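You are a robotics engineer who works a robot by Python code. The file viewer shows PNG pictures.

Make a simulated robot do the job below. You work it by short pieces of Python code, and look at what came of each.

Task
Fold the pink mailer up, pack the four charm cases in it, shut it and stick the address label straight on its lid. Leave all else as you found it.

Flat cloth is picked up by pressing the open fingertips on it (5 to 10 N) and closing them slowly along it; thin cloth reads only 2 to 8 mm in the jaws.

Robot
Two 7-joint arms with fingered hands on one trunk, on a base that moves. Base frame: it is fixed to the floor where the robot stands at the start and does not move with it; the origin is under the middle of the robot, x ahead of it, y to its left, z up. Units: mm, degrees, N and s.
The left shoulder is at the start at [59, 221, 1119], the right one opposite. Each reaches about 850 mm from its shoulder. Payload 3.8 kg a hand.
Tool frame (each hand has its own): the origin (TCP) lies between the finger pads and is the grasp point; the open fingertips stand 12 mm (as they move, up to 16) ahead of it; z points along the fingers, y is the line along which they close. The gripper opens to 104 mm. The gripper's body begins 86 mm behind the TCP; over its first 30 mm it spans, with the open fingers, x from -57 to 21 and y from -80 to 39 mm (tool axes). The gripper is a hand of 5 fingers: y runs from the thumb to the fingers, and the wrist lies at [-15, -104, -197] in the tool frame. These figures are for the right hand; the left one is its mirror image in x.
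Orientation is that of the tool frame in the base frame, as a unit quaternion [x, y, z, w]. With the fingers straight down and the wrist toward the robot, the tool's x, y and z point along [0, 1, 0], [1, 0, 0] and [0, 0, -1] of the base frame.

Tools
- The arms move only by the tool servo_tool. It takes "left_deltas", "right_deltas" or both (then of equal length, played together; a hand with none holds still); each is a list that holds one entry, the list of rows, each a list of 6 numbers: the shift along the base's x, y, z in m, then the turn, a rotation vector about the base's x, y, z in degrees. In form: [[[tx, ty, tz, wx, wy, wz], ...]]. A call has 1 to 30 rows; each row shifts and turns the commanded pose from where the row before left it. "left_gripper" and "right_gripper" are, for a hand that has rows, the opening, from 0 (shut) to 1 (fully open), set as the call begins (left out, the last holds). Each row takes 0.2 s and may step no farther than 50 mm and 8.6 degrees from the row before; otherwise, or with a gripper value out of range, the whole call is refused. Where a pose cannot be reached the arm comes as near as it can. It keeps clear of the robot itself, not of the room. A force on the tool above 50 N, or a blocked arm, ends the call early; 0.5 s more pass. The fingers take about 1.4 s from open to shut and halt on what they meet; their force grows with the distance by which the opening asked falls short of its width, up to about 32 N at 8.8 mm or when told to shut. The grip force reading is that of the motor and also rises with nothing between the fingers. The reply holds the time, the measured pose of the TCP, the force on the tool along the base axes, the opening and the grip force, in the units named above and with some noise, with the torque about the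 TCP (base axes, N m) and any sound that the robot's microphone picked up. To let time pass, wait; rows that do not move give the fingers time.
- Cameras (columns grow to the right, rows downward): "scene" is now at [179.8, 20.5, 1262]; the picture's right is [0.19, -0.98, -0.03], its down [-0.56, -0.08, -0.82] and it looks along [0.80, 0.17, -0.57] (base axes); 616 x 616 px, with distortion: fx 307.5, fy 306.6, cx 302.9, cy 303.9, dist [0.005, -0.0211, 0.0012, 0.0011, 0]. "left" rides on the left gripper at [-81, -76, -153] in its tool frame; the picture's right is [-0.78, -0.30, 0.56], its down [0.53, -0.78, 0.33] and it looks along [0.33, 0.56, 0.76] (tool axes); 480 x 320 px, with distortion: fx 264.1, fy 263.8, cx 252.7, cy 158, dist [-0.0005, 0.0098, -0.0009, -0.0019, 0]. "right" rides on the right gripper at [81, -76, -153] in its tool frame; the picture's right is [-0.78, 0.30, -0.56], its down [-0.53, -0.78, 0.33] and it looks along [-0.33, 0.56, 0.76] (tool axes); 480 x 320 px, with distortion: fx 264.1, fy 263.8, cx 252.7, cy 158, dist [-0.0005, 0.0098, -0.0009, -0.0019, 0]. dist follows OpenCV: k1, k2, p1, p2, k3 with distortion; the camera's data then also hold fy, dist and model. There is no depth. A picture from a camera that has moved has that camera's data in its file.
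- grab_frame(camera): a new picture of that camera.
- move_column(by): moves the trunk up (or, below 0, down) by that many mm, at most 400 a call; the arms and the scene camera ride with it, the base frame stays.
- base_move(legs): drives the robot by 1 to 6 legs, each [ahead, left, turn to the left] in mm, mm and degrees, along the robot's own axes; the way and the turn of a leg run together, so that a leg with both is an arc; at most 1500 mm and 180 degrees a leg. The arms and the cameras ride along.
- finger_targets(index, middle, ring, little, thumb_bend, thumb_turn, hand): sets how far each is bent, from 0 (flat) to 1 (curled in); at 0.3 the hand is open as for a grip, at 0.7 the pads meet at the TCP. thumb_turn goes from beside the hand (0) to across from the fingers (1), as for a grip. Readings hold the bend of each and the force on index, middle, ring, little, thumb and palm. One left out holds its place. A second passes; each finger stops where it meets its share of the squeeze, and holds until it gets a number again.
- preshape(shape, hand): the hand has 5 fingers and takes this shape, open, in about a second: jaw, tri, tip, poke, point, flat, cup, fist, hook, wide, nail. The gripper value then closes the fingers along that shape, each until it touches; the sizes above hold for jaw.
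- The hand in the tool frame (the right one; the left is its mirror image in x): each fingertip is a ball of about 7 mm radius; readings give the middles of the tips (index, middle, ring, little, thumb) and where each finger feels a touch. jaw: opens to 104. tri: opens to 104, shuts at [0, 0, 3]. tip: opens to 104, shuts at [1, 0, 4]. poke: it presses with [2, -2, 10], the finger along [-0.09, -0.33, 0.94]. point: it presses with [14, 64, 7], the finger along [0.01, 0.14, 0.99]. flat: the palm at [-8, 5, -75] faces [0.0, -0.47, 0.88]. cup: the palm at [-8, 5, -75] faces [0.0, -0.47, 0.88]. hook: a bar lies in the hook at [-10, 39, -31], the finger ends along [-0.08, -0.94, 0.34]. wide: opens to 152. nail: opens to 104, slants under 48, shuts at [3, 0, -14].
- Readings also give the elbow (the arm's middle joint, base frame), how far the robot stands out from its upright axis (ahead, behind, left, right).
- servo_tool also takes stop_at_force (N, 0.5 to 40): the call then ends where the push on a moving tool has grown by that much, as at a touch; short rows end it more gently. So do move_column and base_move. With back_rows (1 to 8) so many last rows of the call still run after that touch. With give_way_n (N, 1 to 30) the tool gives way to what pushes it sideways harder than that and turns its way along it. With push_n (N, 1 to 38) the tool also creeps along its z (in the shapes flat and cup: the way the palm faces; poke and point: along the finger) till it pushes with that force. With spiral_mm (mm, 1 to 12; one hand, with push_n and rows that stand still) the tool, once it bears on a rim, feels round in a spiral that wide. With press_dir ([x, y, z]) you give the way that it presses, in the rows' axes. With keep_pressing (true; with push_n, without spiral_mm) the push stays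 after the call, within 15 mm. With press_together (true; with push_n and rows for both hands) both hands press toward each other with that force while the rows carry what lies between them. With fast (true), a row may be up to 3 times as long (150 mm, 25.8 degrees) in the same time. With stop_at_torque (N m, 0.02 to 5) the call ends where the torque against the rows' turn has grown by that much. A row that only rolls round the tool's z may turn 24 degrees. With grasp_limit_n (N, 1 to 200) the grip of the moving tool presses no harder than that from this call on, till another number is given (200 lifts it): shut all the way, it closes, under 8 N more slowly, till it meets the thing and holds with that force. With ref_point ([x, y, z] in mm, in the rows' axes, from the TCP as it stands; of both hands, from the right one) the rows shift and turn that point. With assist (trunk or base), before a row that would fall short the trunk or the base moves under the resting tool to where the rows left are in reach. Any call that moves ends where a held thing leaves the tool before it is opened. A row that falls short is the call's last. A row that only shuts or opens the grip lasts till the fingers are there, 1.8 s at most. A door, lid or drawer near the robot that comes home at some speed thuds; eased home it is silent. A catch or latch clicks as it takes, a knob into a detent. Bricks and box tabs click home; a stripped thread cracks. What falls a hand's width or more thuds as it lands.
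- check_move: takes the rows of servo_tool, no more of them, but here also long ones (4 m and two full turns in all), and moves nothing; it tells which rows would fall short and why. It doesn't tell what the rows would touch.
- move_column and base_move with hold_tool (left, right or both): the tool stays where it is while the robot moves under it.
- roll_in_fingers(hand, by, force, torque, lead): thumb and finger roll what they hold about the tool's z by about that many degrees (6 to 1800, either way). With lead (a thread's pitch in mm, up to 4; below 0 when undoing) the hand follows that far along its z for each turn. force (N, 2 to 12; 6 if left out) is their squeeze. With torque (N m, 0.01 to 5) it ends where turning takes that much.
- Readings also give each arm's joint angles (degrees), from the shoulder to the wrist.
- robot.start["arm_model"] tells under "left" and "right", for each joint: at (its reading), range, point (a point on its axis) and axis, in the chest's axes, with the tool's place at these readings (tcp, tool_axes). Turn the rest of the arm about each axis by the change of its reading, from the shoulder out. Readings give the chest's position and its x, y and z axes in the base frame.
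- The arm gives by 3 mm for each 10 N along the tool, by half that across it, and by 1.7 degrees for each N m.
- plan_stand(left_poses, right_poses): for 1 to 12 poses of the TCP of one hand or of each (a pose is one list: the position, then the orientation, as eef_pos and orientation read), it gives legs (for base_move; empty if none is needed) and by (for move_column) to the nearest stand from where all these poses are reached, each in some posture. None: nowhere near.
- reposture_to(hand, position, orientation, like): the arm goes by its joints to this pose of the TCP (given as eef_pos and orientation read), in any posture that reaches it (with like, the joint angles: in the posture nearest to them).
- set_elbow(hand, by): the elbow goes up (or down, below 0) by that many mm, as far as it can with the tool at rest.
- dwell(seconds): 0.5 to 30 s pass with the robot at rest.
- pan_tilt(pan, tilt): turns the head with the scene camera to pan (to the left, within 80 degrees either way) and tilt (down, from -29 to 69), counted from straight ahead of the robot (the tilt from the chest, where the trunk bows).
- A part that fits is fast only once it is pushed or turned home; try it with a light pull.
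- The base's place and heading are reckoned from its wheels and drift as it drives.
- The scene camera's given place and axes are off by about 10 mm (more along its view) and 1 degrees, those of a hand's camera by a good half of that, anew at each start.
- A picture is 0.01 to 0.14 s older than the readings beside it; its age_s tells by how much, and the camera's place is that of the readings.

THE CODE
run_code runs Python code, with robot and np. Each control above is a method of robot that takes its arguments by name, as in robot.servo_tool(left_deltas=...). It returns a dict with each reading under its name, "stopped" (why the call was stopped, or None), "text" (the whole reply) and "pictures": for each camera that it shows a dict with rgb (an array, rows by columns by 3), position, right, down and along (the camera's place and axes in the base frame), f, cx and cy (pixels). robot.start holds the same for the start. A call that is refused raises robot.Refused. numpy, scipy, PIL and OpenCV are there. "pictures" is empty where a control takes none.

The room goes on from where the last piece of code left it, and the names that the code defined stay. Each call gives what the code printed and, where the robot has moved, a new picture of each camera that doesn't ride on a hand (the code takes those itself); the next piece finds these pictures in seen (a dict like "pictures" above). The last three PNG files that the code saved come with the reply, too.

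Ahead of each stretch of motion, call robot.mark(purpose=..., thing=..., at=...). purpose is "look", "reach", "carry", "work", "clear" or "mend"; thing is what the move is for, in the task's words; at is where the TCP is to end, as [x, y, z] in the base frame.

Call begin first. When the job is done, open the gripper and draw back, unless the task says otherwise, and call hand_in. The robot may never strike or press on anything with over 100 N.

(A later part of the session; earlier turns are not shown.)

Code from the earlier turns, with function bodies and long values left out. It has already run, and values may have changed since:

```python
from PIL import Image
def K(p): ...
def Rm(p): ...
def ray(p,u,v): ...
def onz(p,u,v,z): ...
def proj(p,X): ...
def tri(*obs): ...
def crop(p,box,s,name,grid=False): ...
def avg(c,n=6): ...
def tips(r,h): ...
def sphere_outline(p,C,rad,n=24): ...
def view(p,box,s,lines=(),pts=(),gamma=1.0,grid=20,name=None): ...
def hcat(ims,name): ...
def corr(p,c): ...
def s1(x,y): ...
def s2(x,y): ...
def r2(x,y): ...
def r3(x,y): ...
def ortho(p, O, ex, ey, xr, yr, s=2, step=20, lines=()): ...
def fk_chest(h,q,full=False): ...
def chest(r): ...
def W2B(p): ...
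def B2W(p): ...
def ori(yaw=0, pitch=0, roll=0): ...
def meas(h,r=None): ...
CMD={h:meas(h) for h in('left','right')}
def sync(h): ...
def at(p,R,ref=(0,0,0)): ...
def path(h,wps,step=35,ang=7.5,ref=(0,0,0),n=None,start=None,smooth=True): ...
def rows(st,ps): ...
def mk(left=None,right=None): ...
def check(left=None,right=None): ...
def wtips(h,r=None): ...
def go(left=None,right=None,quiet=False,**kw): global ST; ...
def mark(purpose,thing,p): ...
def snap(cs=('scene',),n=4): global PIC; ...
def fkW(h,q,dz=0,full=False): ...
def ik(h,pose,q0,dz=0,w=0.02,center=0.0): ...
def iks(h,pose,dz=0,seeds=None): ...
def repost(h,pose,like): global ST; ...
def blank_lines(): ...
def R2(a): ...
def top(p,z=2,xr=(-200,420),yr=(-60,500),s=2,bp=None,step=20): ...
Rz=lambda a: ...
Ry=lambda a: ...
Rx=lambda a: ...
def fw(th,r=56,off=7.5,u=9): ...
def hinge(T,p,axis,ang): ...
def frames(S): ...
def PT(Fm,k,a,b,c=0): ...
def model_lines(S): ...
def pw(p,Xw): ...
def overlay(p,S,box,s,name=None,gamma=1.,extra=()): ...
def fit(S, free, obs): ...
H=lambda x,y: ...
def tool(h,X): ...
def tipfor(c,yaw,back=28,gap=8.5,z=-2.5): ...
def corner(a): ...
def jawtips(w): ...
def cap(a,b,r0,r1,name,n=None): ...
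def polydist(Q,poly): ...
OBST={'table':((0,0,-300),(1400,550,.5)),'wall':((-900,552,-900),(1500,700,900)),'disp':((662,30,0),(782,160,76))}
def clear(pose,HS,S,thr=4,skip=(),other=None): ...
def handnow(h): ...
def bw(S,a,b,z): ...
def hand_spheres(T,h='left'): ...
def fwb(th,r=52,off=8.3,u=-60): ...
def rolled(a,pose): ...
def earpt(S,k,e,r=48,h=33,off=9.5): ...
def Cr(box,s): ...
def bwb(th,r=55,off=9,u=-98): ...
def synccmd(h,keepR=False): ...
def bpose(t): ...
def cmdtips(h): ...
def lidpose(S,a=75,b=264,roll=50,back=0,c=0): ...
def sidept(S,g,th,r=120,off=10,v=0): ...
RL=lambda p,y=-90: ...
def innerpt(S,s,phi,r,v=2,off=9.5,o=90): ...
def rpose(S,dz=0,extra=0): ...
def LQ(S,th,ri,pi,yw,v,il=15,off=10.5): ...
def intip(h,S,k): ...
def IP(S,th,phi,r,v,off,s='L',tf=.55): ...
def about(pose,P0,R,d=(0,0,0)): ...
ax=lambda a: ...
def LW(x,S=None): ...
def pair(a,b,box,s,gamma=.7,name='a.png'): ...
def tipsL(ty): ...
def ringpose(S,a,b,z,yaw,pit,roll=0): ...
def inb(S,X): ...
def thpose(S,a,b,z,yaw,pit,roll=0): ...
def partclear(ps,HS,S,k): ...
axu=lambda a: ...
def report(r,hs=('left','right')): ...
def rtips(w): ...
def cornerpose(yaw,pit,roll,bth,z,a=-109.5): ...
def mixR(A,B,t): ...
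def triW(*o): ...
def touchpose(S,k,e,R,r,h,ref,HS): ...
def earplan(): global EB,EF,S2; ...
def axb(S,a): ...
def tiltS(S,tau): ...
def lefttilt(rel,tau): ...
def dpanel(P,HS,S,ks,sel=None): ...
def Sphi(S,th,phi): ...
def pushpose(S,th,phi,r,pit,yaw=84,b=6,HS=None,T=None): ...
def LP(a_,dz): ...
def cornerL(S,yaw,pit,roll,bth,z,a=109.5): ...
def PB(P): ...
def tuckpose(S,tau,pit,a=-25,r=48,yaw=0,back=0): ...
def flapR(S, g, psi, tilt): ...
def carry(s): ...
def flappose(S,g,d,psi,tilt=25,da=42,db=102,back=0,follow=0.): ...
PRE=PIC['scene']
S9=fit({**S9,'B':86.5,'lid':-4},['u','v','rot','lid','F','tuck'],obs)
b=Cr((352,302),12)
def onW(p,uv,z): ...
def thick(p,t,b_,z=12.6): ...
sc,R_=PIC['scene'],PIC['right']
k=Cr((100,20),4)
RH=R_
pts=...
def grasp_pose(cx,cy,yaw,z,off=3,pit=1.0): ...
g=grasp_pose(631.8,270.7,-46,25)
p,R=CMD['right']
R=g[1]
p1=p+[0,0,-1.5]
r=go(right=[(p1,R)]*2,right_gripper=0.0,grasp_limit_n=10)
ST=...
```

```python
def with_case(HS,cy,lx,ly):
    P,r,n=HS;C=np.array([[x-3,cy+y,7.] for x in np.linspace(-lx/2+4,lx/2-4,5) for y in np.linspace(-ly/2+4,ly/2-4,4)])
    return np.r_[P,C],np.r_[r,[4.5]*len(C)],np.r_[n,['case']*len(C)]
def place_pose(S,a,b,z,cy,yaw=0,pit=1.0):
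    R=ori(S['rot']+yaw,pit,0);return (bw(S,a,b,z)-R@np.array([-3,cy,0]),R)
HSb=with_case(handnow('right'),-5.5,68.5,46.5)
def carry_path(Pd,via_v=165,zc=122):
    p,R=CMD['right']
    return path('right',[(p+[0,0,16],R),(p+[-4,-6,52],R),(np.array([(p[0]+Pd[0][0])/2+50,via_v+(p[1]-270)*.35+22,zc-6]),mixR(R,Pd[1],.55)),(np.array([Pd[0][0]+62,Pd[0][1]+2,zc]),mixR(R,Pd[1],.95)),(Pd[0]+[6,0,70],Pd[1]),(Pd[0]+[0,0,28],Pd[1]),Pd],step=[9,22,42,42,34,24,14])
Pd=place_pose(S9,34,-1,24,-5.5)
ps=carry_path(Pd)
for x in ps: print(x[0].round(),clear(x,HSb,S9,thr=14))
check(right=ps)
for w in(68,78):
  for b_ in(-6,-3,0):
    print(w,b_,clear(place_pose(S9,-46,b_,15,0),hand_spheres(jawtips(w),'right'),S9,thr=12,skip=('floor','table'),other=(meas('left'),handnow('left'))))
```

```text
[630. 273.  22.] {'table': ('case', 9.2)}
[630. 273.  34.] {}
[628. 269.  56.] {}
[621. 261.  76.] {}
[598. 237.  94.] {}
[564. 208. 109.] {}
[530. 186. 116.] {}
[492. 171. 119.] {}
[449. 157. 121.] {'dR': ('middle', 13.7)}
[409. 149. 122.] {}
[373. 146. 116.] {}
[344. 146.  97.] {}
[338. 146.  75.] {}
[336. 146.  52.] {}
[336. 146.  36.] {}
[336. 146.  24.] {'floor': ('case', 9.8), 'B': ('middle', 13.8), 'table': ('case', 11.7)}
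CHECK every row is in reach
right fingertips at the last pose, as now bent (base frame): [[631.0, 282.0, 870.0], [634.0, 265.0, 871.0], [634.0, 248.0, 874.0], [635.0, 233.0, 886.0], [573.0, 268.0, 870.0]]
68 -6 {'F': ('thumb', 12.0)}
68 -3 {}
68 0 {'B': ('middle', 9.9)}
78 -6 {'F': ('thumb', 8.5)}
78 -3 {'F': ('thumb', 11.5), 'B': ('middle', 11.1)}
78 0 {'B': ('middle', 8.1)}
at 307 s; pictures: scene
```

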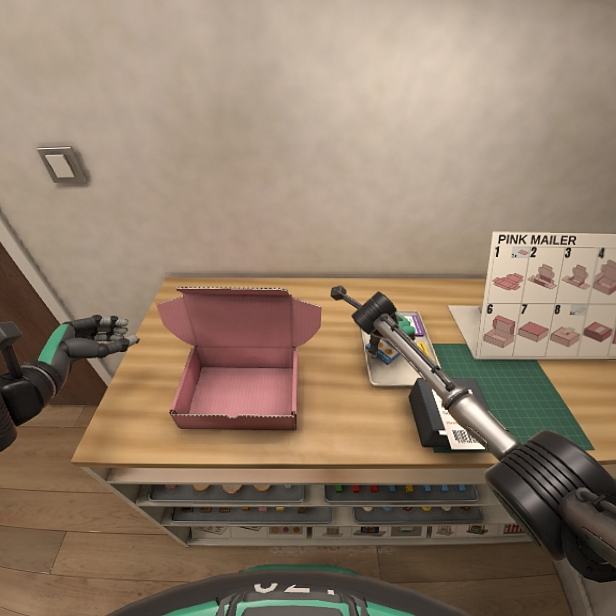

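```python
ps=carry_path(Pd,via_v=150)
print(min([v[1] for x in ps[2:-2] for v in clear(x,HSb,S9,thr=30).values()]))
mark('carry','blue charm case',Pd[0]-[0,0,9])
r=go(right=ps)
if not r['stopped']:
    r=go(right=path('right',[(Pd[0]-[0,0,15],Pd[1])],step=2.6),stop_at_force=2.0)
print(r['right_fingertips'])
snap(('right',),3);view(PIC['right'],(100,40,380,320),4,gamma=.8,name='a.png')
```

```text
15.7
t 311.3 stopped: None
  > right_touch: [[5.7, 20.8, 3.8], [-10.1, 19.2, 3.5], [-27.0, 17.5, 3.5], -, [-1.3, -29.4, 3.1]]
  > right joints allow a turn about the tool's z of: [20.0, -130.0]
right W [336.8 145.8  24.2] err [0.5 0.2 0.1] [ 0.2 -0.3 -0.1] F [-0.1 -0.2 -0.3] w 39.1 ff [5.9, 3.3, 1.6, 0.0, 10.7, 0.0] q [ 26   0 -59  80 -11 -74  61]
  NEW {'stopped in row 5 (right hand)': "the force on the tool changed by as much as was asked; the commanded pose now lies on the row's line, as far along as the tool got"}
t 312.8 stopped: stopped in row 5 (right hand): the force on the tool changed by as much as was asked; the commanded pose now lies on the row's line, as far along as the tool got
  > right_touch: [[6.0, 20.2, 4.8], [-8.9, 18.8, 3.4], [-26.9, 18.1, 2.8], -, [-1.0, -29.2, 4.4]]
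  > right joints allow a turn about the tool's z of: [20.0, -120.0]
  > stopped in row 5 (right hand): the force on the tool changed by as much as was asked; the commanded pose now lies on the row's line, as far along as the tool got
right W [336.  146.3  15.7] err [-0.4  0.7  6.6] [ 0.2 -0.3 -0.1] F [-0.4  0.6 -0.3] w 38.2 ff [5.7, 2.8, 1.7, 0.0, 11.0, 0.1] q [ 26   0 -59  79 -12 -73  62]
[[5.6, 23.9, 5.1], [-10.2, 24.1, 4.5], [-27.3, 22.4, 0.1], [-42.4, 19.5, -12.5], [-1.7, -34.4, 3.3]]
at 313 s; pictures: scene, a.png
```

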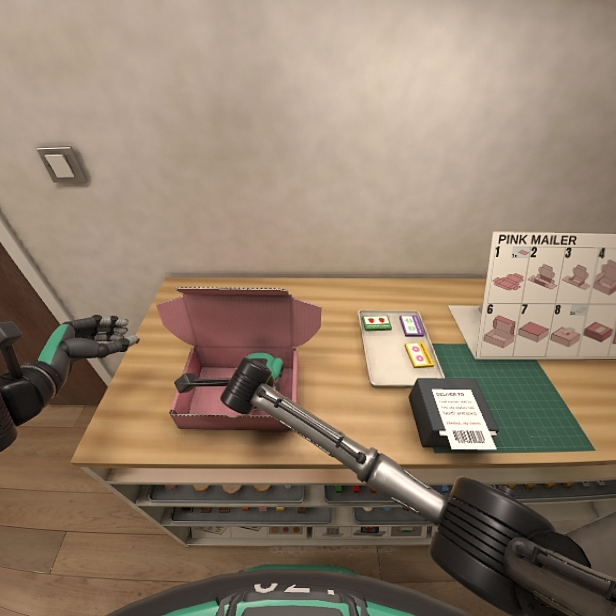

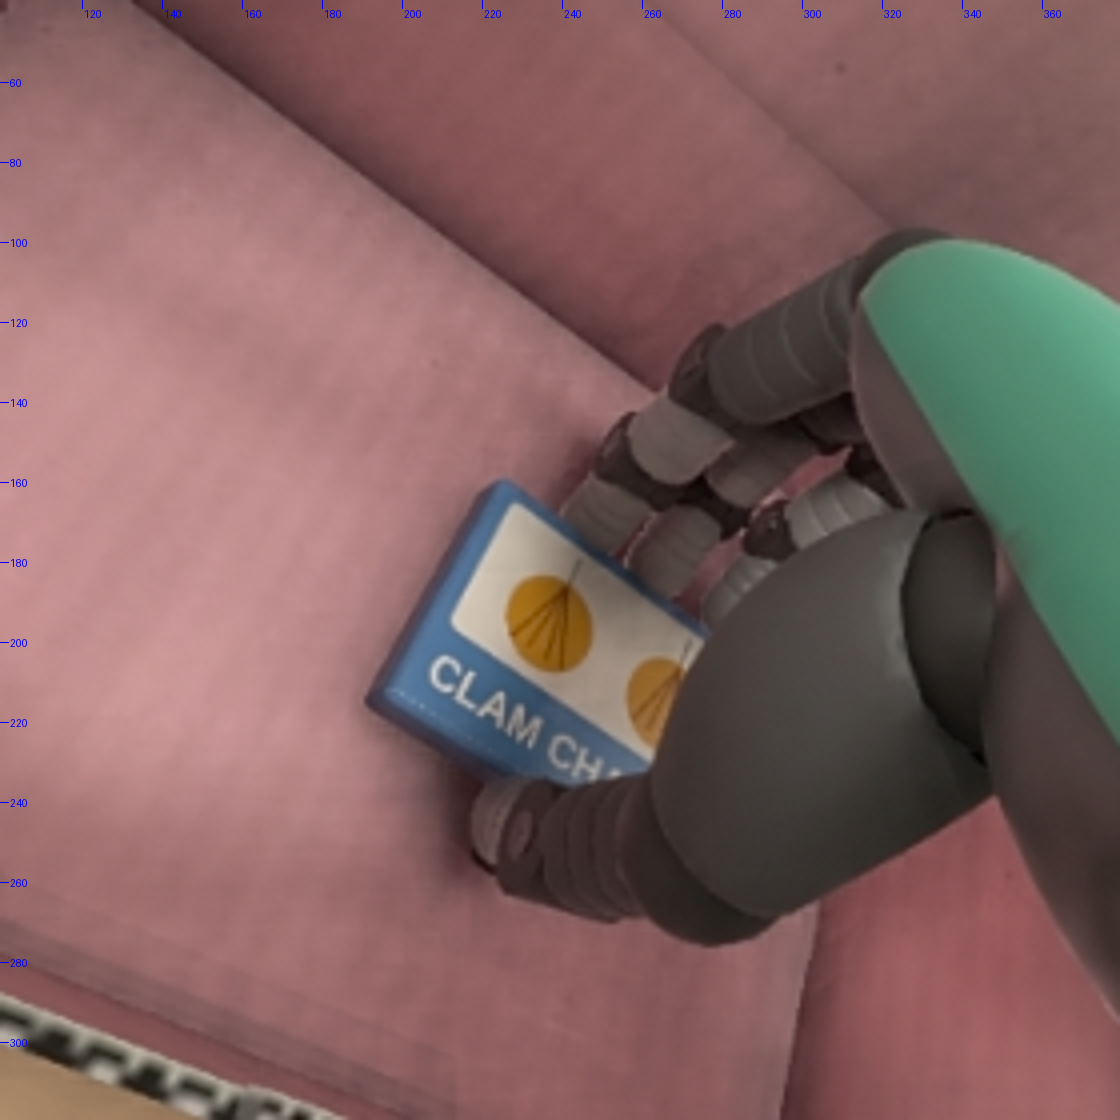

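```python
def return_path(Pg,zc=112,via_v=150,shift=-2.5):
    p,R=CMD['right']
    return [(p+[0,shift,.5],R),(p+[0,shift,2],R)]+path('right',[(p+[2,shift,36],R),(p+[10,shift,78],R),(np.array([p[0]+70,p[1]+2,zc]),R),(np.array([525,via_v+30+(Pg[0][1]-270)*.3,zc]),mixR(R,Pg[1],.5)),(Pg[0]+[-22,-22,52],Pg[1]),(Pg[0]+[0,0,14],Pg[1]),Pg],step=[20,28,38,42,42,30,12],start=(p+[0,shift,2],R))
synccmd('right',keepR=False);CMD['right']=(CMD['right'][0],Pd[1])
g=grasp_pose(630.3,355.8,3.6,31)
ps=return_path(g);HS60=hand_spheres(jawtips(60),'right')
print(len(ps),[(i,clear(x,HS60,S9,thr=12,skip=('floor','table'))) for i,x in enumerate(ps) if clear(x,HS60,S9,thr=12,skip=('floor','table'))]);check(right=ps)
mark('reach','green charm case',g[0]-[0,0,15])
r=go(right=ps,right_gripper=58/152)
snap(('scene','right'),3);R_=PIC['right']
view(R_,(150,70,350,300),5,gamma=.9,name='a.png')
im=top(R_,z=13.8,xr=(570,770),yr=(280,420),s=5,step=10);im.save('b.png')
print(wtips('right').round(1))
```

```text
right cmd-meas [-0.2 -0.5 -0.1] resid 1.5
17 [(0, {'B': ('middle', 9.4)}), (1, {'B': ('middle', 9.5)}), (2, {'B': ('middle', 10.6), 'lid': ('middle', 10.6)}), (7, {'dR': ('middle', 4.5)}), (8, {'dR': ('index', -4.4)})]
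CHECK every row is in reach
right fingertips at the last pose, as now bent (base frame): [[876.0, 21.0, 877.0], [879.0, 5.0, 878.0], [880.0, -12.0, 882.0], [880.0, -28.0, 894.0], [820.0, 4.0, 878.0]]
t 316.7 stopped: None
  > right joints allow a turn about the tool's z of: [50.0, -30.0]
right W [627.5 355.9  30.7] err [ 0.2  0.3 -0.3] [ 0.1 -0.1 -0.5] F [-0.1 -0.5  0.1] w 58.6 ff [0.1, 0.1, 0.0, 0.1, 0.1, 0.0] q [ 46  15 -36  46  26 -44  14]
[[620.  391.7  27.5]
 [636.5 392.7  26.6]
 [652.7 393.1  31.3]
 [668.4 397.6  42.9]
 [629.3 319.1  27. ]]
at 317 s; pictures: scene, a.png, b.png
```

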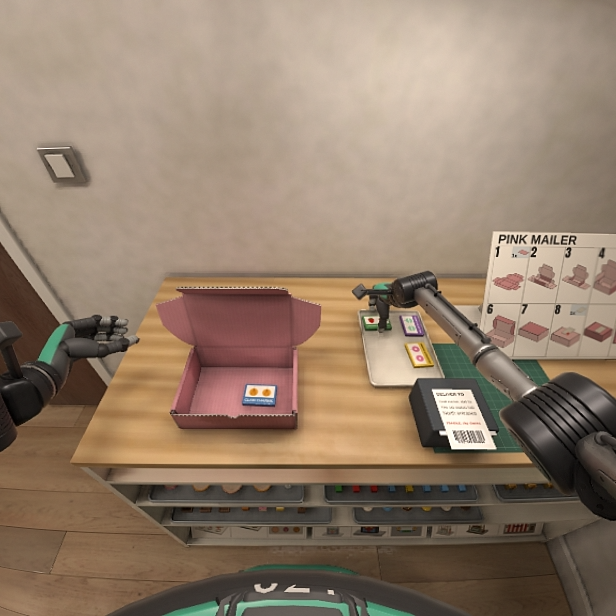

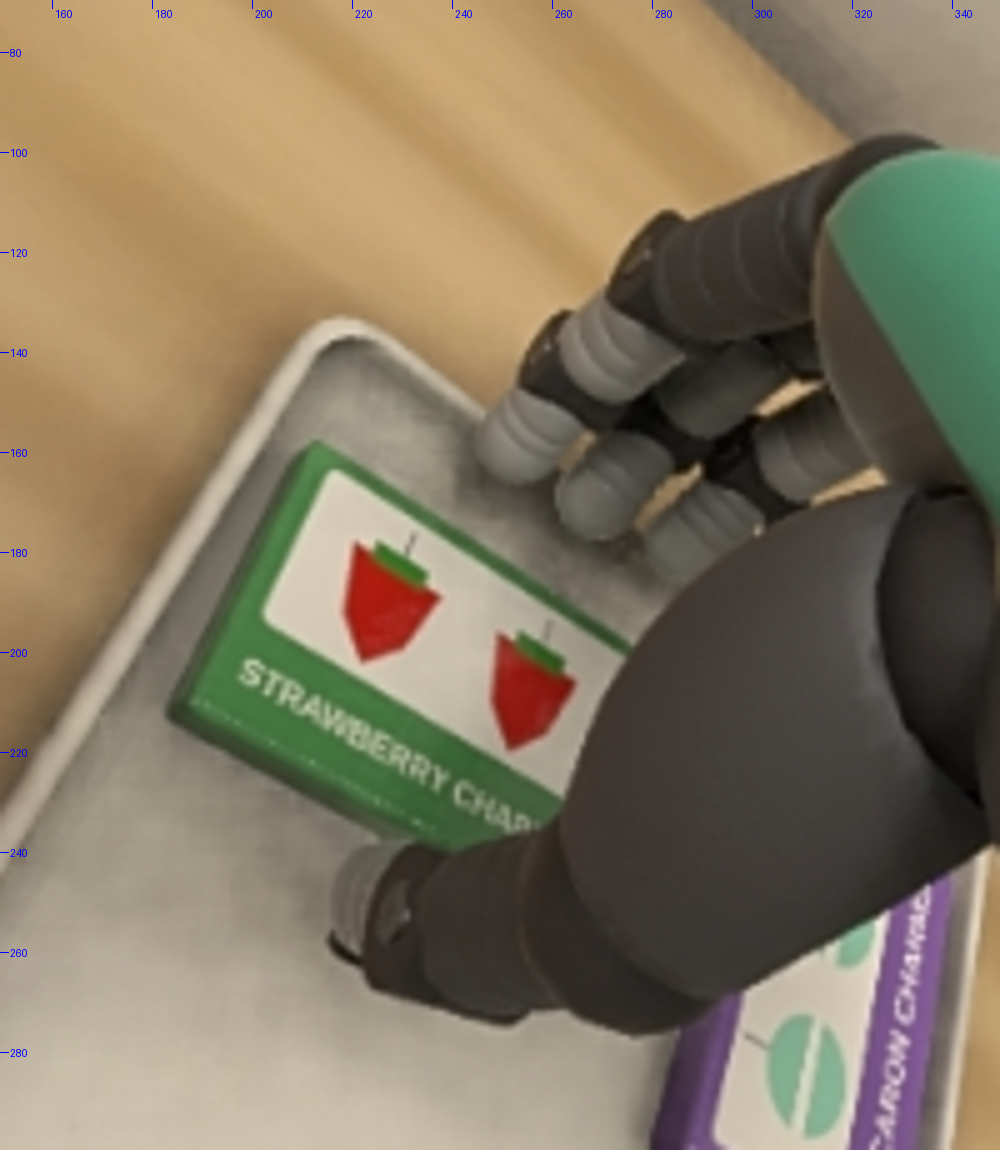

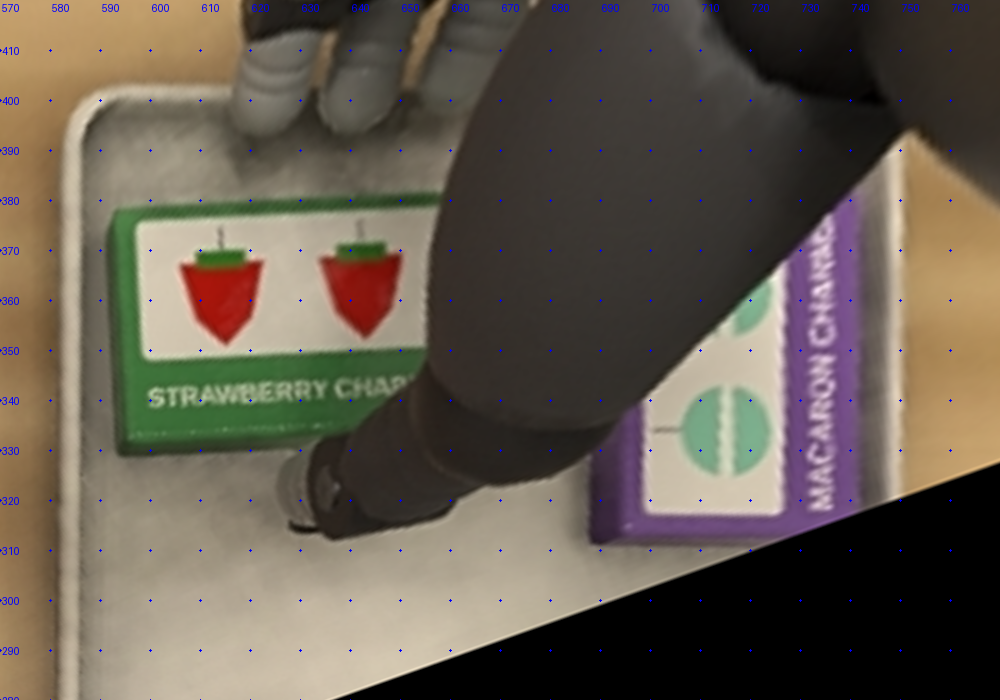

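```python
p,R=CMD['right']
r=go(right=path('right',[(p+[-1,-2.3,-6],R),(p+[-1,-2.3,-19],R)],step=[4,2.4]),stop_at_force=2.5)
print(wtips('right').round(1))
snap(('right',),3);view(PIC['right'],(150,70,350,300),5,gamma=.9,name='a.png')
```

```text
NEW {'stopped in row 8 (right hand)': "the force on the tool changed by as much as was asked; the commanded pose now lies on the row's line, as far along as the tool got"}
t 318.7 stopped: stopped in row 8 (right hand): the force on the tool changed by as much as was asked; the commanded pose now lies on the row's line, as far along as the tool got
  > right_touch: [-, -, -, -, [2.9, -42.1, 11.6]]
  > right joints allow a turn about the tool's z of: [50.0, -20.0]
  > stopped in row 8 (right hand): the force on the tool changed by as much as was asked; the commanded pose now lies on the row's line, as far along as the tool got
right W [625.8 353.5  18.6] err [-0.5  0.2  6.6] [ 0.1 -0.1 -0.3] F [-0.4 -1.3  0.8] w 59.7 ff [0.0, 0.0, 0.0, 0.0, 0.6, 0.0] q [ 46  14 -36  43  26 -42  14]
[[618.2 389.3  15.4]
 [634.7 390.3  14.5]
 [650.9 390.8  19.2]
 [666.6 395.3  30.8]
 [627.7 316.7  14.9]]
at 319 s; pictures: scene, a.png
```

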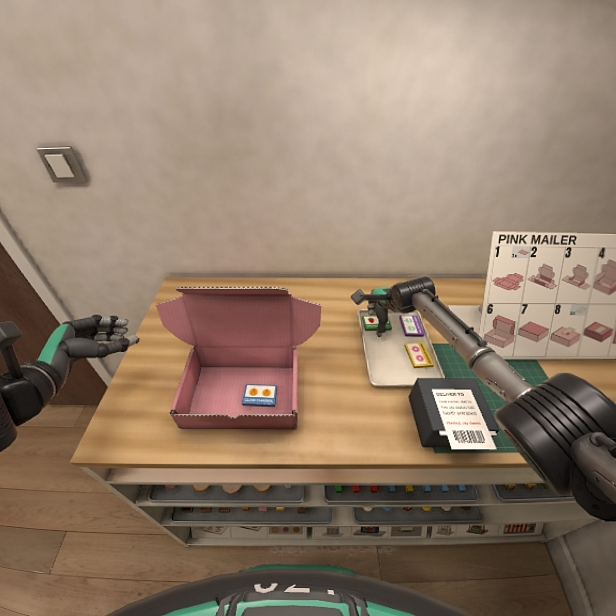

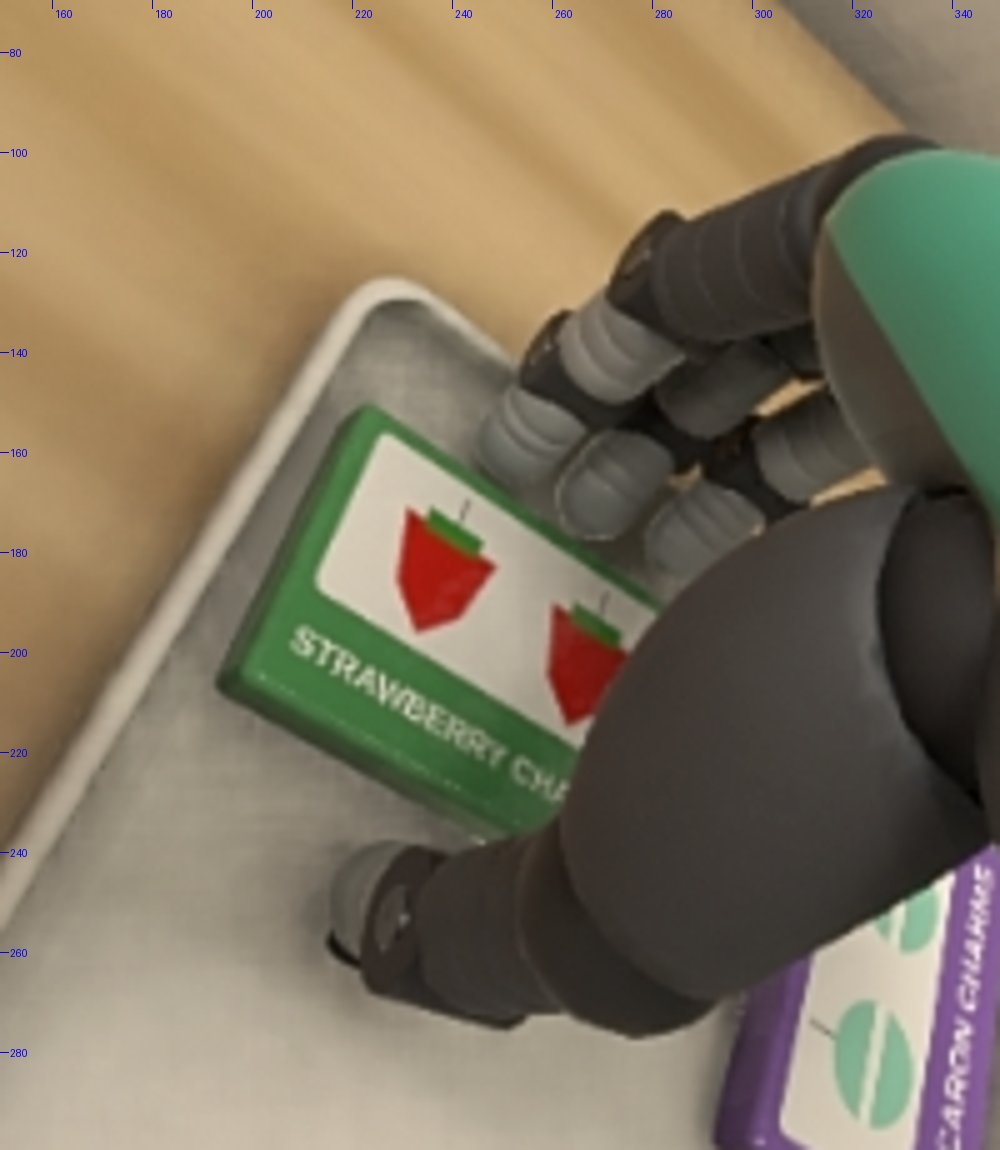

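```python
import inspect
synccmd('right',True);print(CMD['right'][0],meas('right')[0]);print(wtips('right'))
snap(('scene','right'))
Image.fromarray(PIC['right']['rgb'].astype(np.uint8)).resize((960,640),Image.BICUBIC).save('r.png')
view(PIC['scene'],(130,240,480,470),3,name='s.png')
print(ST['text'])
```

```text
right cmd-meas [ 0.5 -0.5 -0.1] resid 0.7
[626.26034605 353.03019833  18.45519936] [625.77212949 353.48250991  18.6       ]
[[618.19843095 389.27472973  15.40217411]
 [634.66572486 390.34520393  14.53481234]
 [650.85852293 390.79046844  19.15596265]
 [666.60413174 395.279834    30.75817796]
 [627.70644206 316.69913075  14.87287614]]
t: 318.7
left_eef_pos: [583.4, 487.3, 1047.1]
left_orientation: [0.265, 0.805, -0.175, 0.501]
left_contact_force: [-0.2, -0.9, -0.2]
left_torque: [0.04, 0.02, 0.01]
left_width: 32.5
left_grasp_force: 0.0
left_shape: jaw
left_bend: [0.58, 0.58, 0.58, 0.58, 0.56, 1.0]
left_finger forces: [0.0, 0.0, 0.0, 0.1, 0.0, 0.0]
left_fingertips: [[-6.2, 22.6, 3.6], [11.3, 22.3, 4.1], [27.6, 23.3, 0.0], [41.7, 25.1, -11.9], [0.2, -24.1, 3.6]]
left_joint angles: [-40.9, 69.7, 8.7, 124.2, -21.7, -24.7, 161.6]
left_elbow: [82.5, 614.7, 1236.3]
right_eef_pos: [850.8, 12.3, 868.6]
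right_orientation: [0.638, 0.77, 0.007, 0.007]
right_contact_force: [-1.3, 0.2, 0.8]
right_torque: [-0.05, -0.01, 0.04]
right_width: 59.7
right_grasp_force: 0.0
right_shape: wide
right_bend: [0.47, 0.47, 0.48, 0.47, 0.46, 1.0]
right_finger forces: [0.0, 0.0, 0.0, 0.0, 0.6, 0.0]
right_fingertips: [[5.5, 36.1, 3.9], [-11.0, 36.2, 4.8], [-27.2, 35.8, 0.2], [-43.2, 39.6, -11.3], [0.2, -36.9, 3.0]]
right_touch: [-, -, -, -, [2.9, -42.1, 11.6]]
right_joint angles: [45.9, 13.8, -36.4, 43.1, 25.6, -42.5, 14.0]
right_elbow: [441.2, -116.1, 1144.2]
right joints allow a turn about the tool's z of: [50.0, -20.0]
trunk travel left (down, up): [-400.0, 57.0]
robot x, y, heading: [171.9, 124.3, 7.2]
stands out: [724.0, 361.0, 573.0, 346.0]
chest position: [147.1, 122.4, 1329.5]
chest axes: [[0.9921, 0.1253, -0.0097], [-0.1253, 0.9921, 0.0], [0.0096, 0.0012, 1.0]]
head pan, tilt: [0.1, 42.1]
stopped in row 8 (right hand): the force on the tool changed by as much as was asked; the commanded pose now lies on the row's line, as far along as the tool got
at 319 s; pictures: scene, r.png, s.png
```

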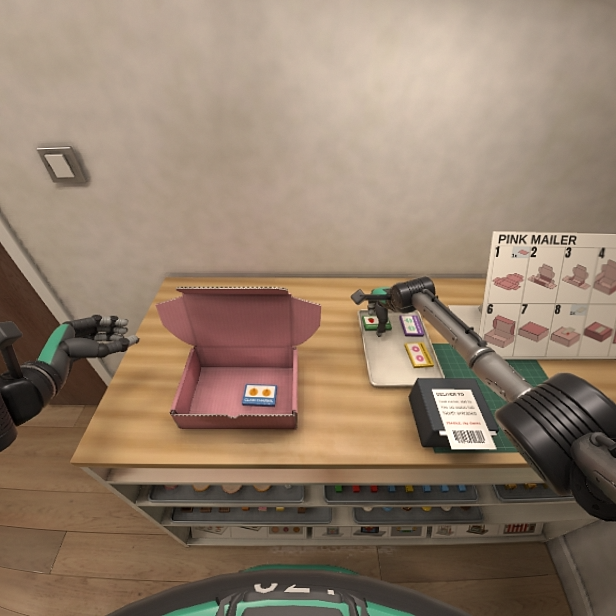

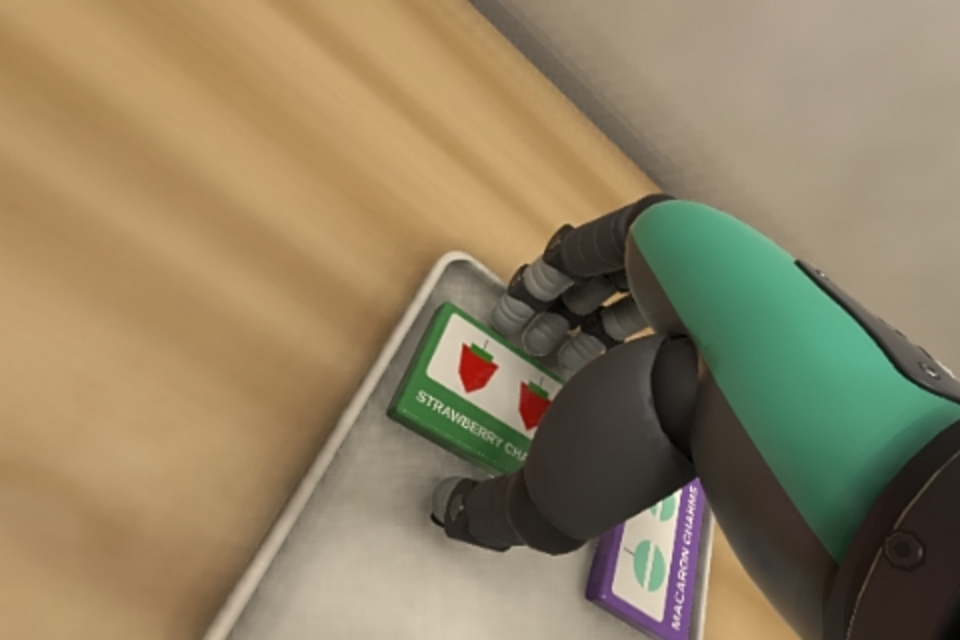

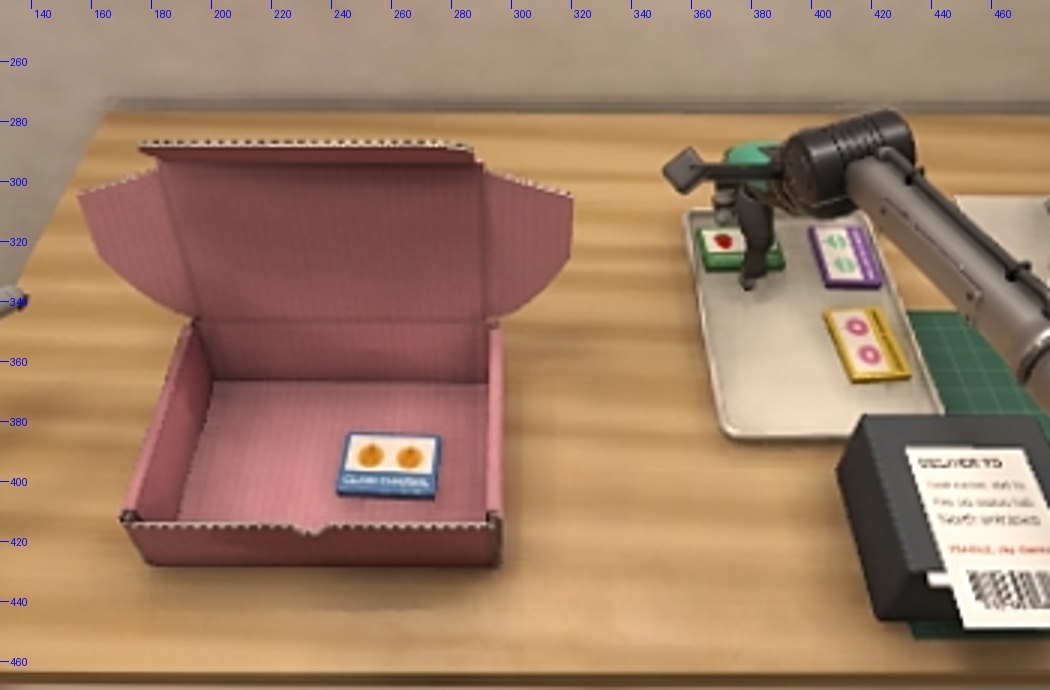

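```python
p,R=CMD['right']
mark('reach','green charm case',p+[0,0,-1.5])
r=go(right=[(p+[0,0,-.5],R),(p+[0,0,-1.0],R),(p+[0,0,-1.5],R),(p+[0,0,-1.5],R)],right_gripper=0,grasp_limit_n=10)
print(r['text'])
```

```text
t 320.4 stopped: None
  > right_touch: [[5.9, 22.2, 4.5], [-11.0, 20.9, 3.5], [-28.1, 20.7, 2.8], -, [0.6, -27.7, 5.0]]
  > right joints allow a turn about the tool's z of: [40.0, -20.0]
right W [625.6 353.   18.3] err [-0.7 -0.   1.3] [-0.2  0.   0. ] F [ 0.4 -1.2  2.8] w 41.1 ff [4.8, 2.7, 1.6, 0.0, 11.3, 0.0] q [ 46  14 -36  43  26 -42  14]
t: 320.4
left_eef_pos: [583.2, 487.8, 1045.9]
left_orientation: [0.265, 0.805, -0.175, 0.501]
left_contact_force: [-1.1, 0.5, -0.3]
left_torque: [0.01, 0.04, 0.0]
left_width: 32.5
left_grasp_force: 0.1
left_shape: jaw
left_bend: [0.58, 0.58, 0.58, 0.58, 0.56, 1.0]
left_finger forces: [0.1, 0.0, 0.1, 0.0, 0.1, 0.0]
left_fingertips: [[-6.2, 22.6, 3.6], [11.3, 22.3, 4.1], [27.6, 23.3, 0.0], [41.7, 25.1, -11.9], [0.2, -24.1, 3.6]]
left_joint angles: [-40.9, 69.7, 8.7, 124.2, -21.7, -24.7, 161.6]
left_elbow: [82.5, 614.7, 1236.3]
right_eef_pos: [850.3, 12.4, 868.3]
right_orientation: [0.638, 0.77, 0.006, 0.006]
right_contact_force: [-1.1, -0.5, 2.8]
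right_torque: [-0.04, 0.11, 0.02]
right_width: 41.1
right_grasp_force: 9.6
right_shape: wide
right_bend: [0.55, 0.55, 0.56, 0.59, 0.55, 1.0]
right_finger forces: [4.8, 2.7, 1.6, 0.0, 11.3, 0.0]
right_fingertips: [[6.2, 27.2, 3.8], [-11.0, 26.9, 3.3], [-28.2, 26.2, 0.7], [-42.4, 24.3, -11.9], [-0.1, -30.5, 1.6]]
right_touch: [[5.9, 22.2, 4.5], [-11.0, 20.9, 3.5], [-28.1, 20.7, 2.8], -, [0.6, -27.7, 5.0]]
right_joint angles: [46.0, 13.7, -36.4, 42.9, 25.7, -42.5, 13.9]
right_elbow: [444.1, -117.8, 1145.6]
right joints allow a turn about the tool's z of: [40.0, -20.0]
trunk travel left (down, up): [-400.0, 57.0]
robot x, y, heading: [171.9, 124.3, 7.2]
stands out: [719.0, 361.0, 573.0, 346.0]
chest position: [147.4, 122.8, 1329.5]
chest axes: [[0.9921, 0.1253, -0.0092], [-0.1253, 0.9921, -0.0002], [0.0091, 0.0013, 1.0]]
head pan, tilt: [0.1, 42.1]
at 320 s; pictures: scene
```

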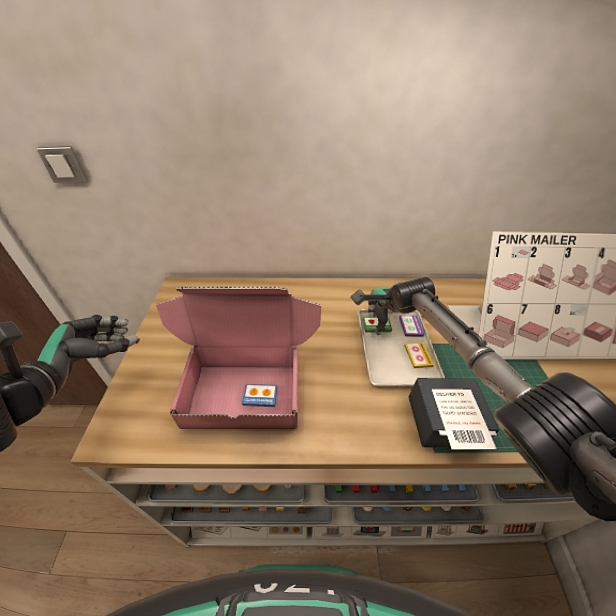

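```python
snap(('right',))
Image.fromarray(PIC['right']['rgb'].astype(np.uint8)).resize((960,640),Image.BICUBIC).save('r.png')
top(PIC['right'],14,(580,690),(300,410),6,step=10).save('t.png')
print(OBST)
cy=-1.5
HS=with_case(hand_spheres(rtips(43),'right'),cy,68.5,46.5)
Pd=place_pose(S9,34,-1,36,cy)
for via in (165,140,120):
    pp=carry_path(Pd,via_v=via)
    print(via,len(pp),[(i,clear(x,HS,S9,thr=14,skip=('table',))) for i,x in enumerate(pp) if clear(x,HS,S9,thr=14,skip=('table',))])
```

```text
{'table': ((0, 0, -300), (1400, 550, 0.5)), 'wall': ((-900, 552, -900), (1500, 700, 900)), 'disp': ((662, 0, 0), (782, 160, 76)), 'sheet': ((800, 270, 0), (1200, 480, 330))}
165 17 [(7, {'dR': ('littletip', 5.9)}), (8, {'dR': ('middle', 1.4)}), (9, {'dR': ('middle', 9.3)})]
140 18 [(8, {'dR': ('littletip', 8.6)}), (9, {'dR': ('middle', 5.6)})]
120 19 []
at 320 s; pictures: r.png, t.png
```

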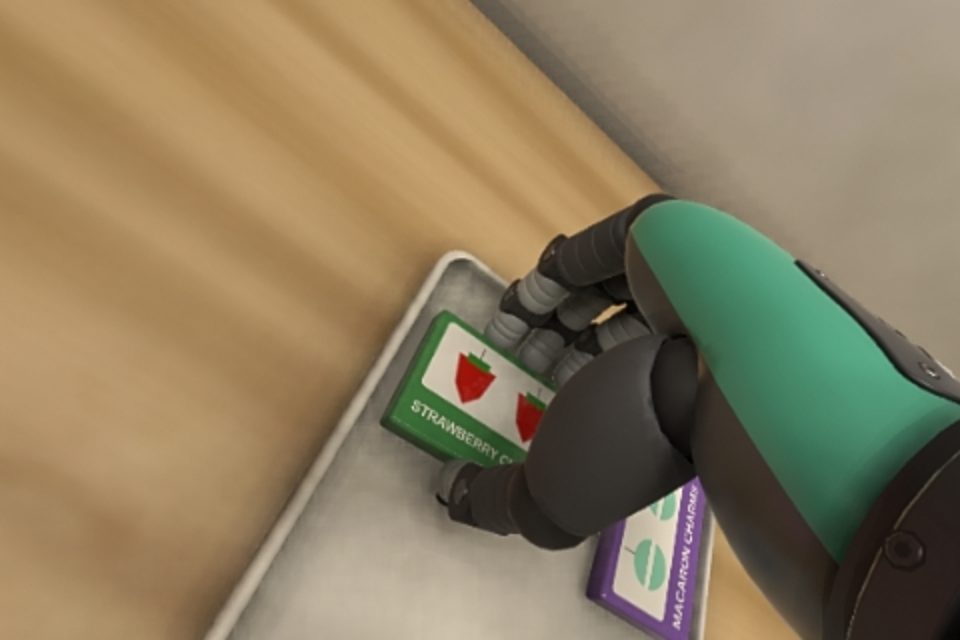

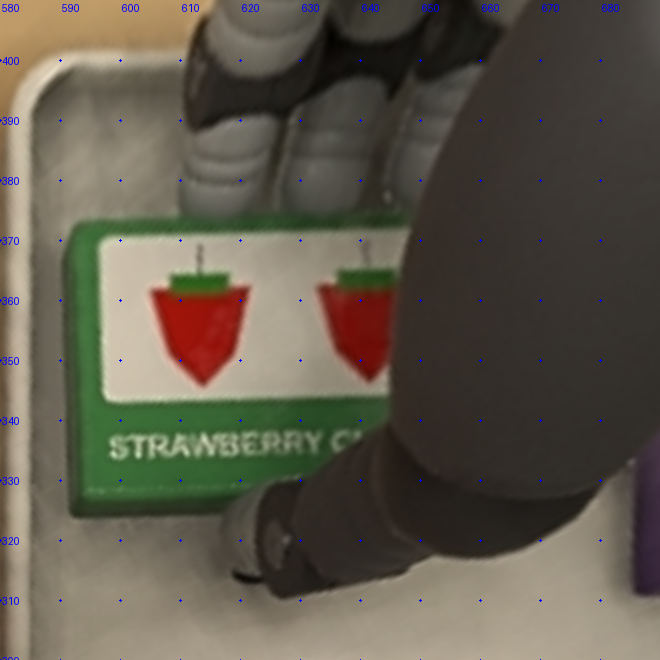

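```python
cy=-2
Pd=place_pose(S9,34,-1,36,cy)
pp=carry_path(Pd,via_v=120)
bad=[(i,clear(x,HS,S9,thr=8,skip=('table',))) for i,x in enumerate(pp) if clear(x,HS,S9,thr=8,skip=('table',))]
print(bad)
c=check(right=pp)
if not bad:
    mark('carry','green charm case',Pd[0]+[0,0,-12])
    r=go(right=pp)
    snap(('right',))
    Image.fromarray(PIC['right']['rgb'].astype(np.uint8)).resize((960,640),Image.BICUBIC).save('r.png')
```

```text
[]
CHECK every row is in reach
right fingertips at the last pose, as now bent (base frame): [[630.0, 281.0, 882.0], [633.0, 264.0, 882.0], [634.0, 247.0, 886.0], [633.0, 232.0, 898.0], [574.0, 268.0, 882.0]]
t 324.6 stopped: None
  > right_touch: [[6.2, 22.8, 3.5], [-11.7, 22.2, 3.8], [-27.7, 21.8, 3.4], -, [-0.2, -26.5, 2.7]]
  > right joints allow a turn about the tool's z of: [20.0, -130.0]
right W [335.9 141.4  32.7] err [-0.4 -0.7 -3.3] [-0.1 -0.1  0.1] F [-0.1  0.7 -0.8] w 41.3 ff [5.3, 2.6, 1.6, 0.0, 9.4, 0.0] q [ 25   0 -57  82 -12 -76  59]
at 325 s; pictures: scene, r.png
```

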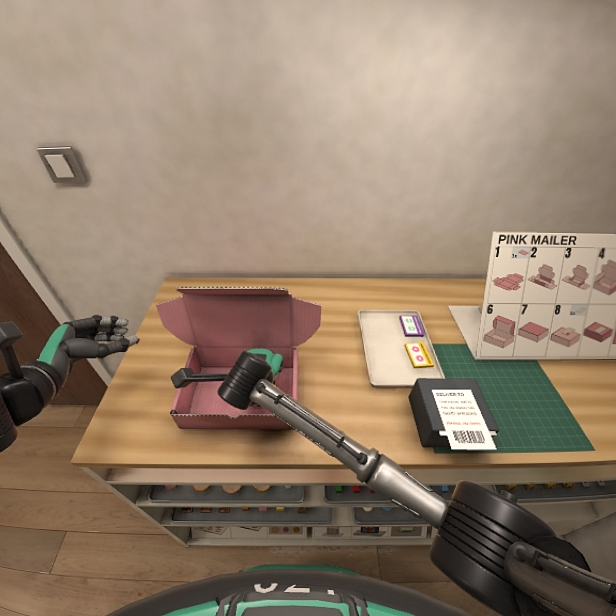

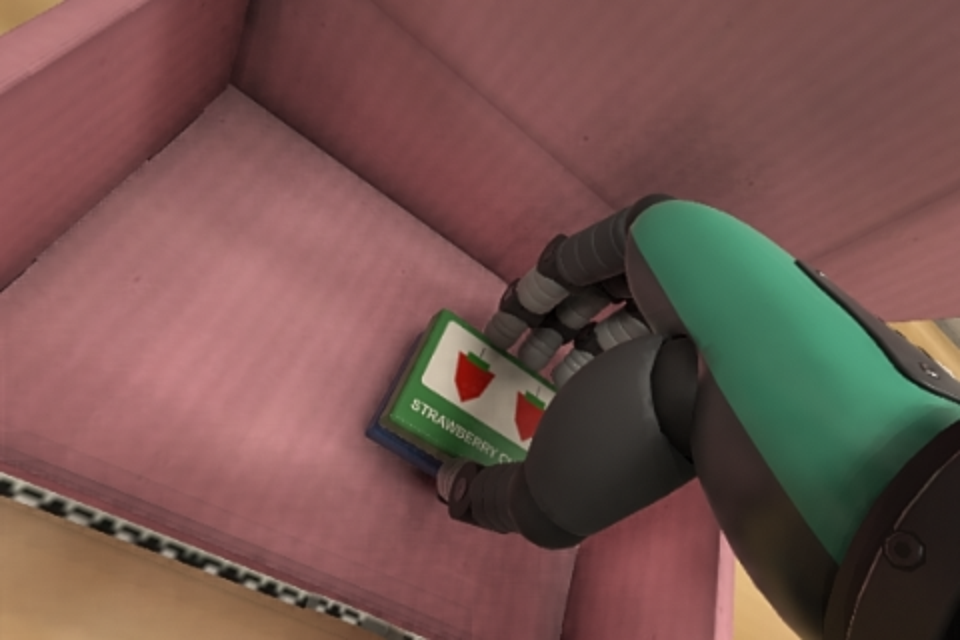

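```python
a=top(PIC['right'],10.5,(280,380),(95,185),5,step=10);b=top(PIC['right'],28.4,(280,380),(95,185),5,step=10)
im=Image.new('RGB',(a.width*2,a.height));im.paste(a,(0,0));im.paste(b,(a.width,0));im.save('t.png')
synccmd('right',True);print(CMD['right'][0])
```

```text
right cmd-meas [1.1 0.7 2.5] resid 0.9
[337.03368023 142.11797621  35.20353187]
at 325 s; pictures: scene, t.png
```

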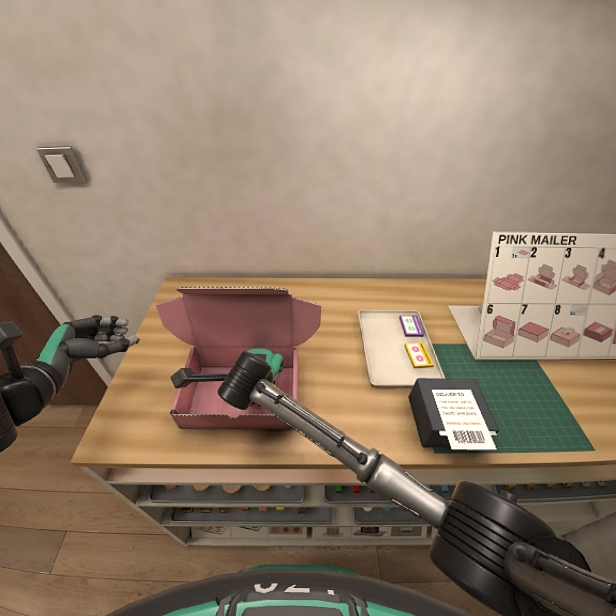

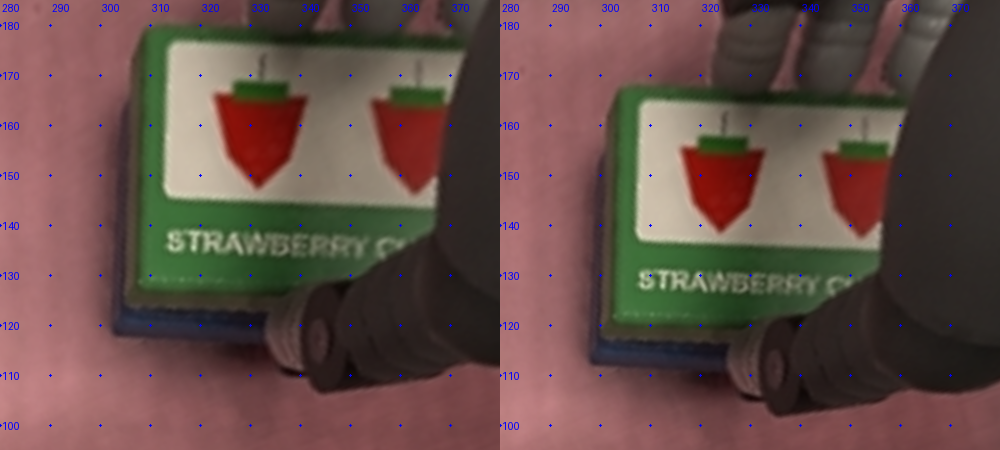

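```python
p,R=CMD['right']
r=go(right=[(p+[.5,.5,-4],R),(p+[1,.8,-7],R),(p+[1,.8,-9.5],R),(p+[1,.8,-11.5],R),(p+[1,.8,-13.5],R),(p+[1,.8,-15.5],R)],stop_at_force=2.5)
synccmd('right',True);print(CMD['right'][0])
# plan return to yellow
snap(('scene',),6)
top(PIC['scene'],14,(640,780),(190,410),4,step=10).save('t.png')
```

```text
NEW {'stopped in row 5 (right hand)': "the force on the tool changed by as much as was asked; the commanded pose now lies on the row's line, as far along as the tool got"}
t 326.1 stopped: stopped in row 5 (right hand): the force on the tool changed by as much as was asked; the commanded pose now lies on the row's line, as far along as the tool got
  > right_touch: [[6.2, 22.6, 4.3], [-10.8, 22.3, 3.9], [-27.0, 21.6, 2.8], -, [-0.6, -25.9, 3.7]]
  > right joints allow a turn about the tool's z of: [20.0, -130.0]
  > stopped in row 5 (right hand): the force on the tool changed by as much as was asked; the commanded pose now lies on the row's line, as far along as the tool got
right W [337.7 144.2  26.6] err [-0.3  1.3  6.9] [-0.  -0.2  0.1] F [-0.3 -0.3  1.3] w 41.3 ff [5.2, 2.7, 2.0, 0.0, 9.6, 0.1] q [ 25   0 -57  81 -12 -74  60]
right cmd-meas [ 0.5 -1.3 -0.6] resid 0.9
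[338.18672939 142.95096939  25.95710856]
at 326 s; pictures: scene, t.png
```

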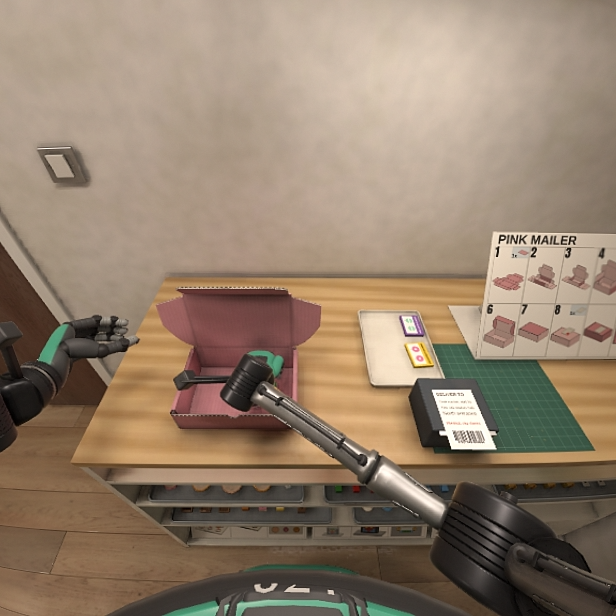

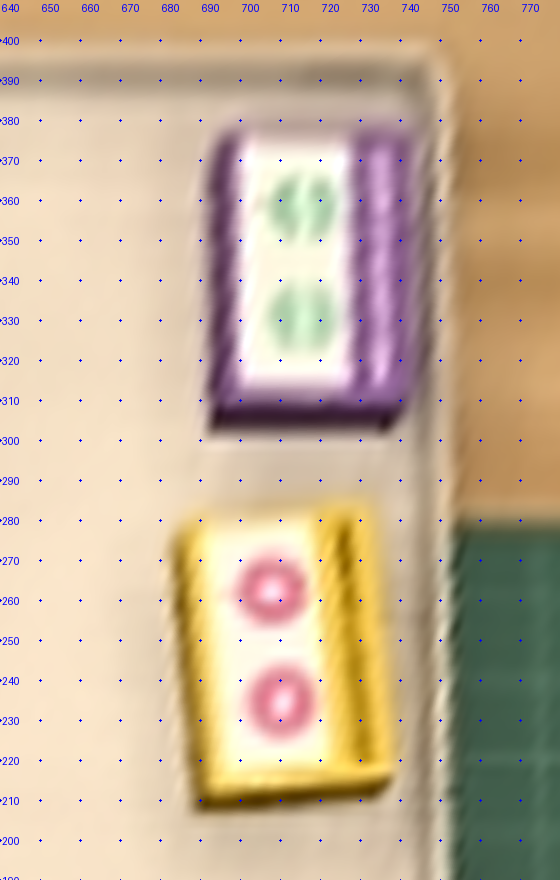

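```python
Pg=grasp_pose(711,251,5,44,off=6)
for w in (60,78,82):
  HSo=hand_spheres(rtips(w),'right')
  for via,sh in((125,-2.5),(110,-5),(100,-6)):
    pp=return_path(Pg,via_v=via,shift=sh)
    print(w,via,len(pp),[(i,clear(x,HSo,S9,thr=10,skip=('table',))) for i,x in enumerate(pp) if clear(x,HSo,S9,thr=10,skip=('table',))])
print(np.array([x[0] for x in pp]).round())
```

```text
60 125 17 []
60 110 17 []
60 100 17 []
78 125 17 []
78 110 17 []
78 100 17 []
82 125 17 []
82 110 17 []
82 100 17 []
[[338. 137.  26.]
 [338. 137.  28.]
 [339. 137.  46.]
 [341. 137.  70.]
 [346. 137. 101.]
 [371. 141. 109.]
 [415. 145. 112.]
 [456. 137. 112.]
 [498. 127. 112.]
 [538. 125. 112.]
 [578. 141. 111.]
 [618. 169. 108.]
 [653. 200. 103.]
 [679. 225.  97.]
 [698. 243.  79.]
 [705. 250.  55.]
 [705. 250.  44.]]
at 326 s; pictures: none, as the robot has not moved
```

```python
pp=return_path(Pg,via_v=122,shift=-1)
HSo=hand_spheres(rtips(82),'right')
bad=[(i,clear(x,HSo,S9,thr=8,skip=('table',))) for i,x in enumerate(pp) if clear(x,HSo,S9,thr=8,skip=('table',))];print(bad)
c=check(right=pp)
if not bad:
    mark('reach','yellow charm case',Pg[0]+[0,0,-26])
    r=go(right=pp,right_gripper=82/152)
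    snap(('right','scene'))
    Image.fromarray(PIC['right']['rgb'].astype(np.uint8)).resize((960,640),Image.BICUBIC).save('r.png')
    top(PIC['right'],14,(660,770),(190,330),5,step=10).save('t.png')
    print(wtips('right').round(1))
```

```text
[]
CHECK every row is in reach
right fingertips at the last pose, as now bent (base frame): [[784.0, -67.0, 891.0], [788.0, -84.0, 891.0], [790.0, -100.0, 895.0], [792.0, -116.0, 906.0], [729.0, -85.0, 891.0]]
t 330.1 stopped: None
  > right joints allow a turn about the tool's z of: [120.0, -80.0]
right W [703.2 250.9  46. ] err [-1.8  0.4  2. ] [ 0.2  0.1 -0.1] F [-0.   1.2  0.3] w 84.7 ff [0.1, 0.0, 0.0, 0.0, 0.0, 0.1] q [ 23  37 -29  84  32 -52  17]
[[693.3 298.3  42.5]
 [709.8 300.1  43.1]
 [725.4 300.9  46.2]
 [740.7 300.2  60.7]
 [705.8 201.7  42.5]]
at 330 s; pictures: scene, r.png, t.png
```

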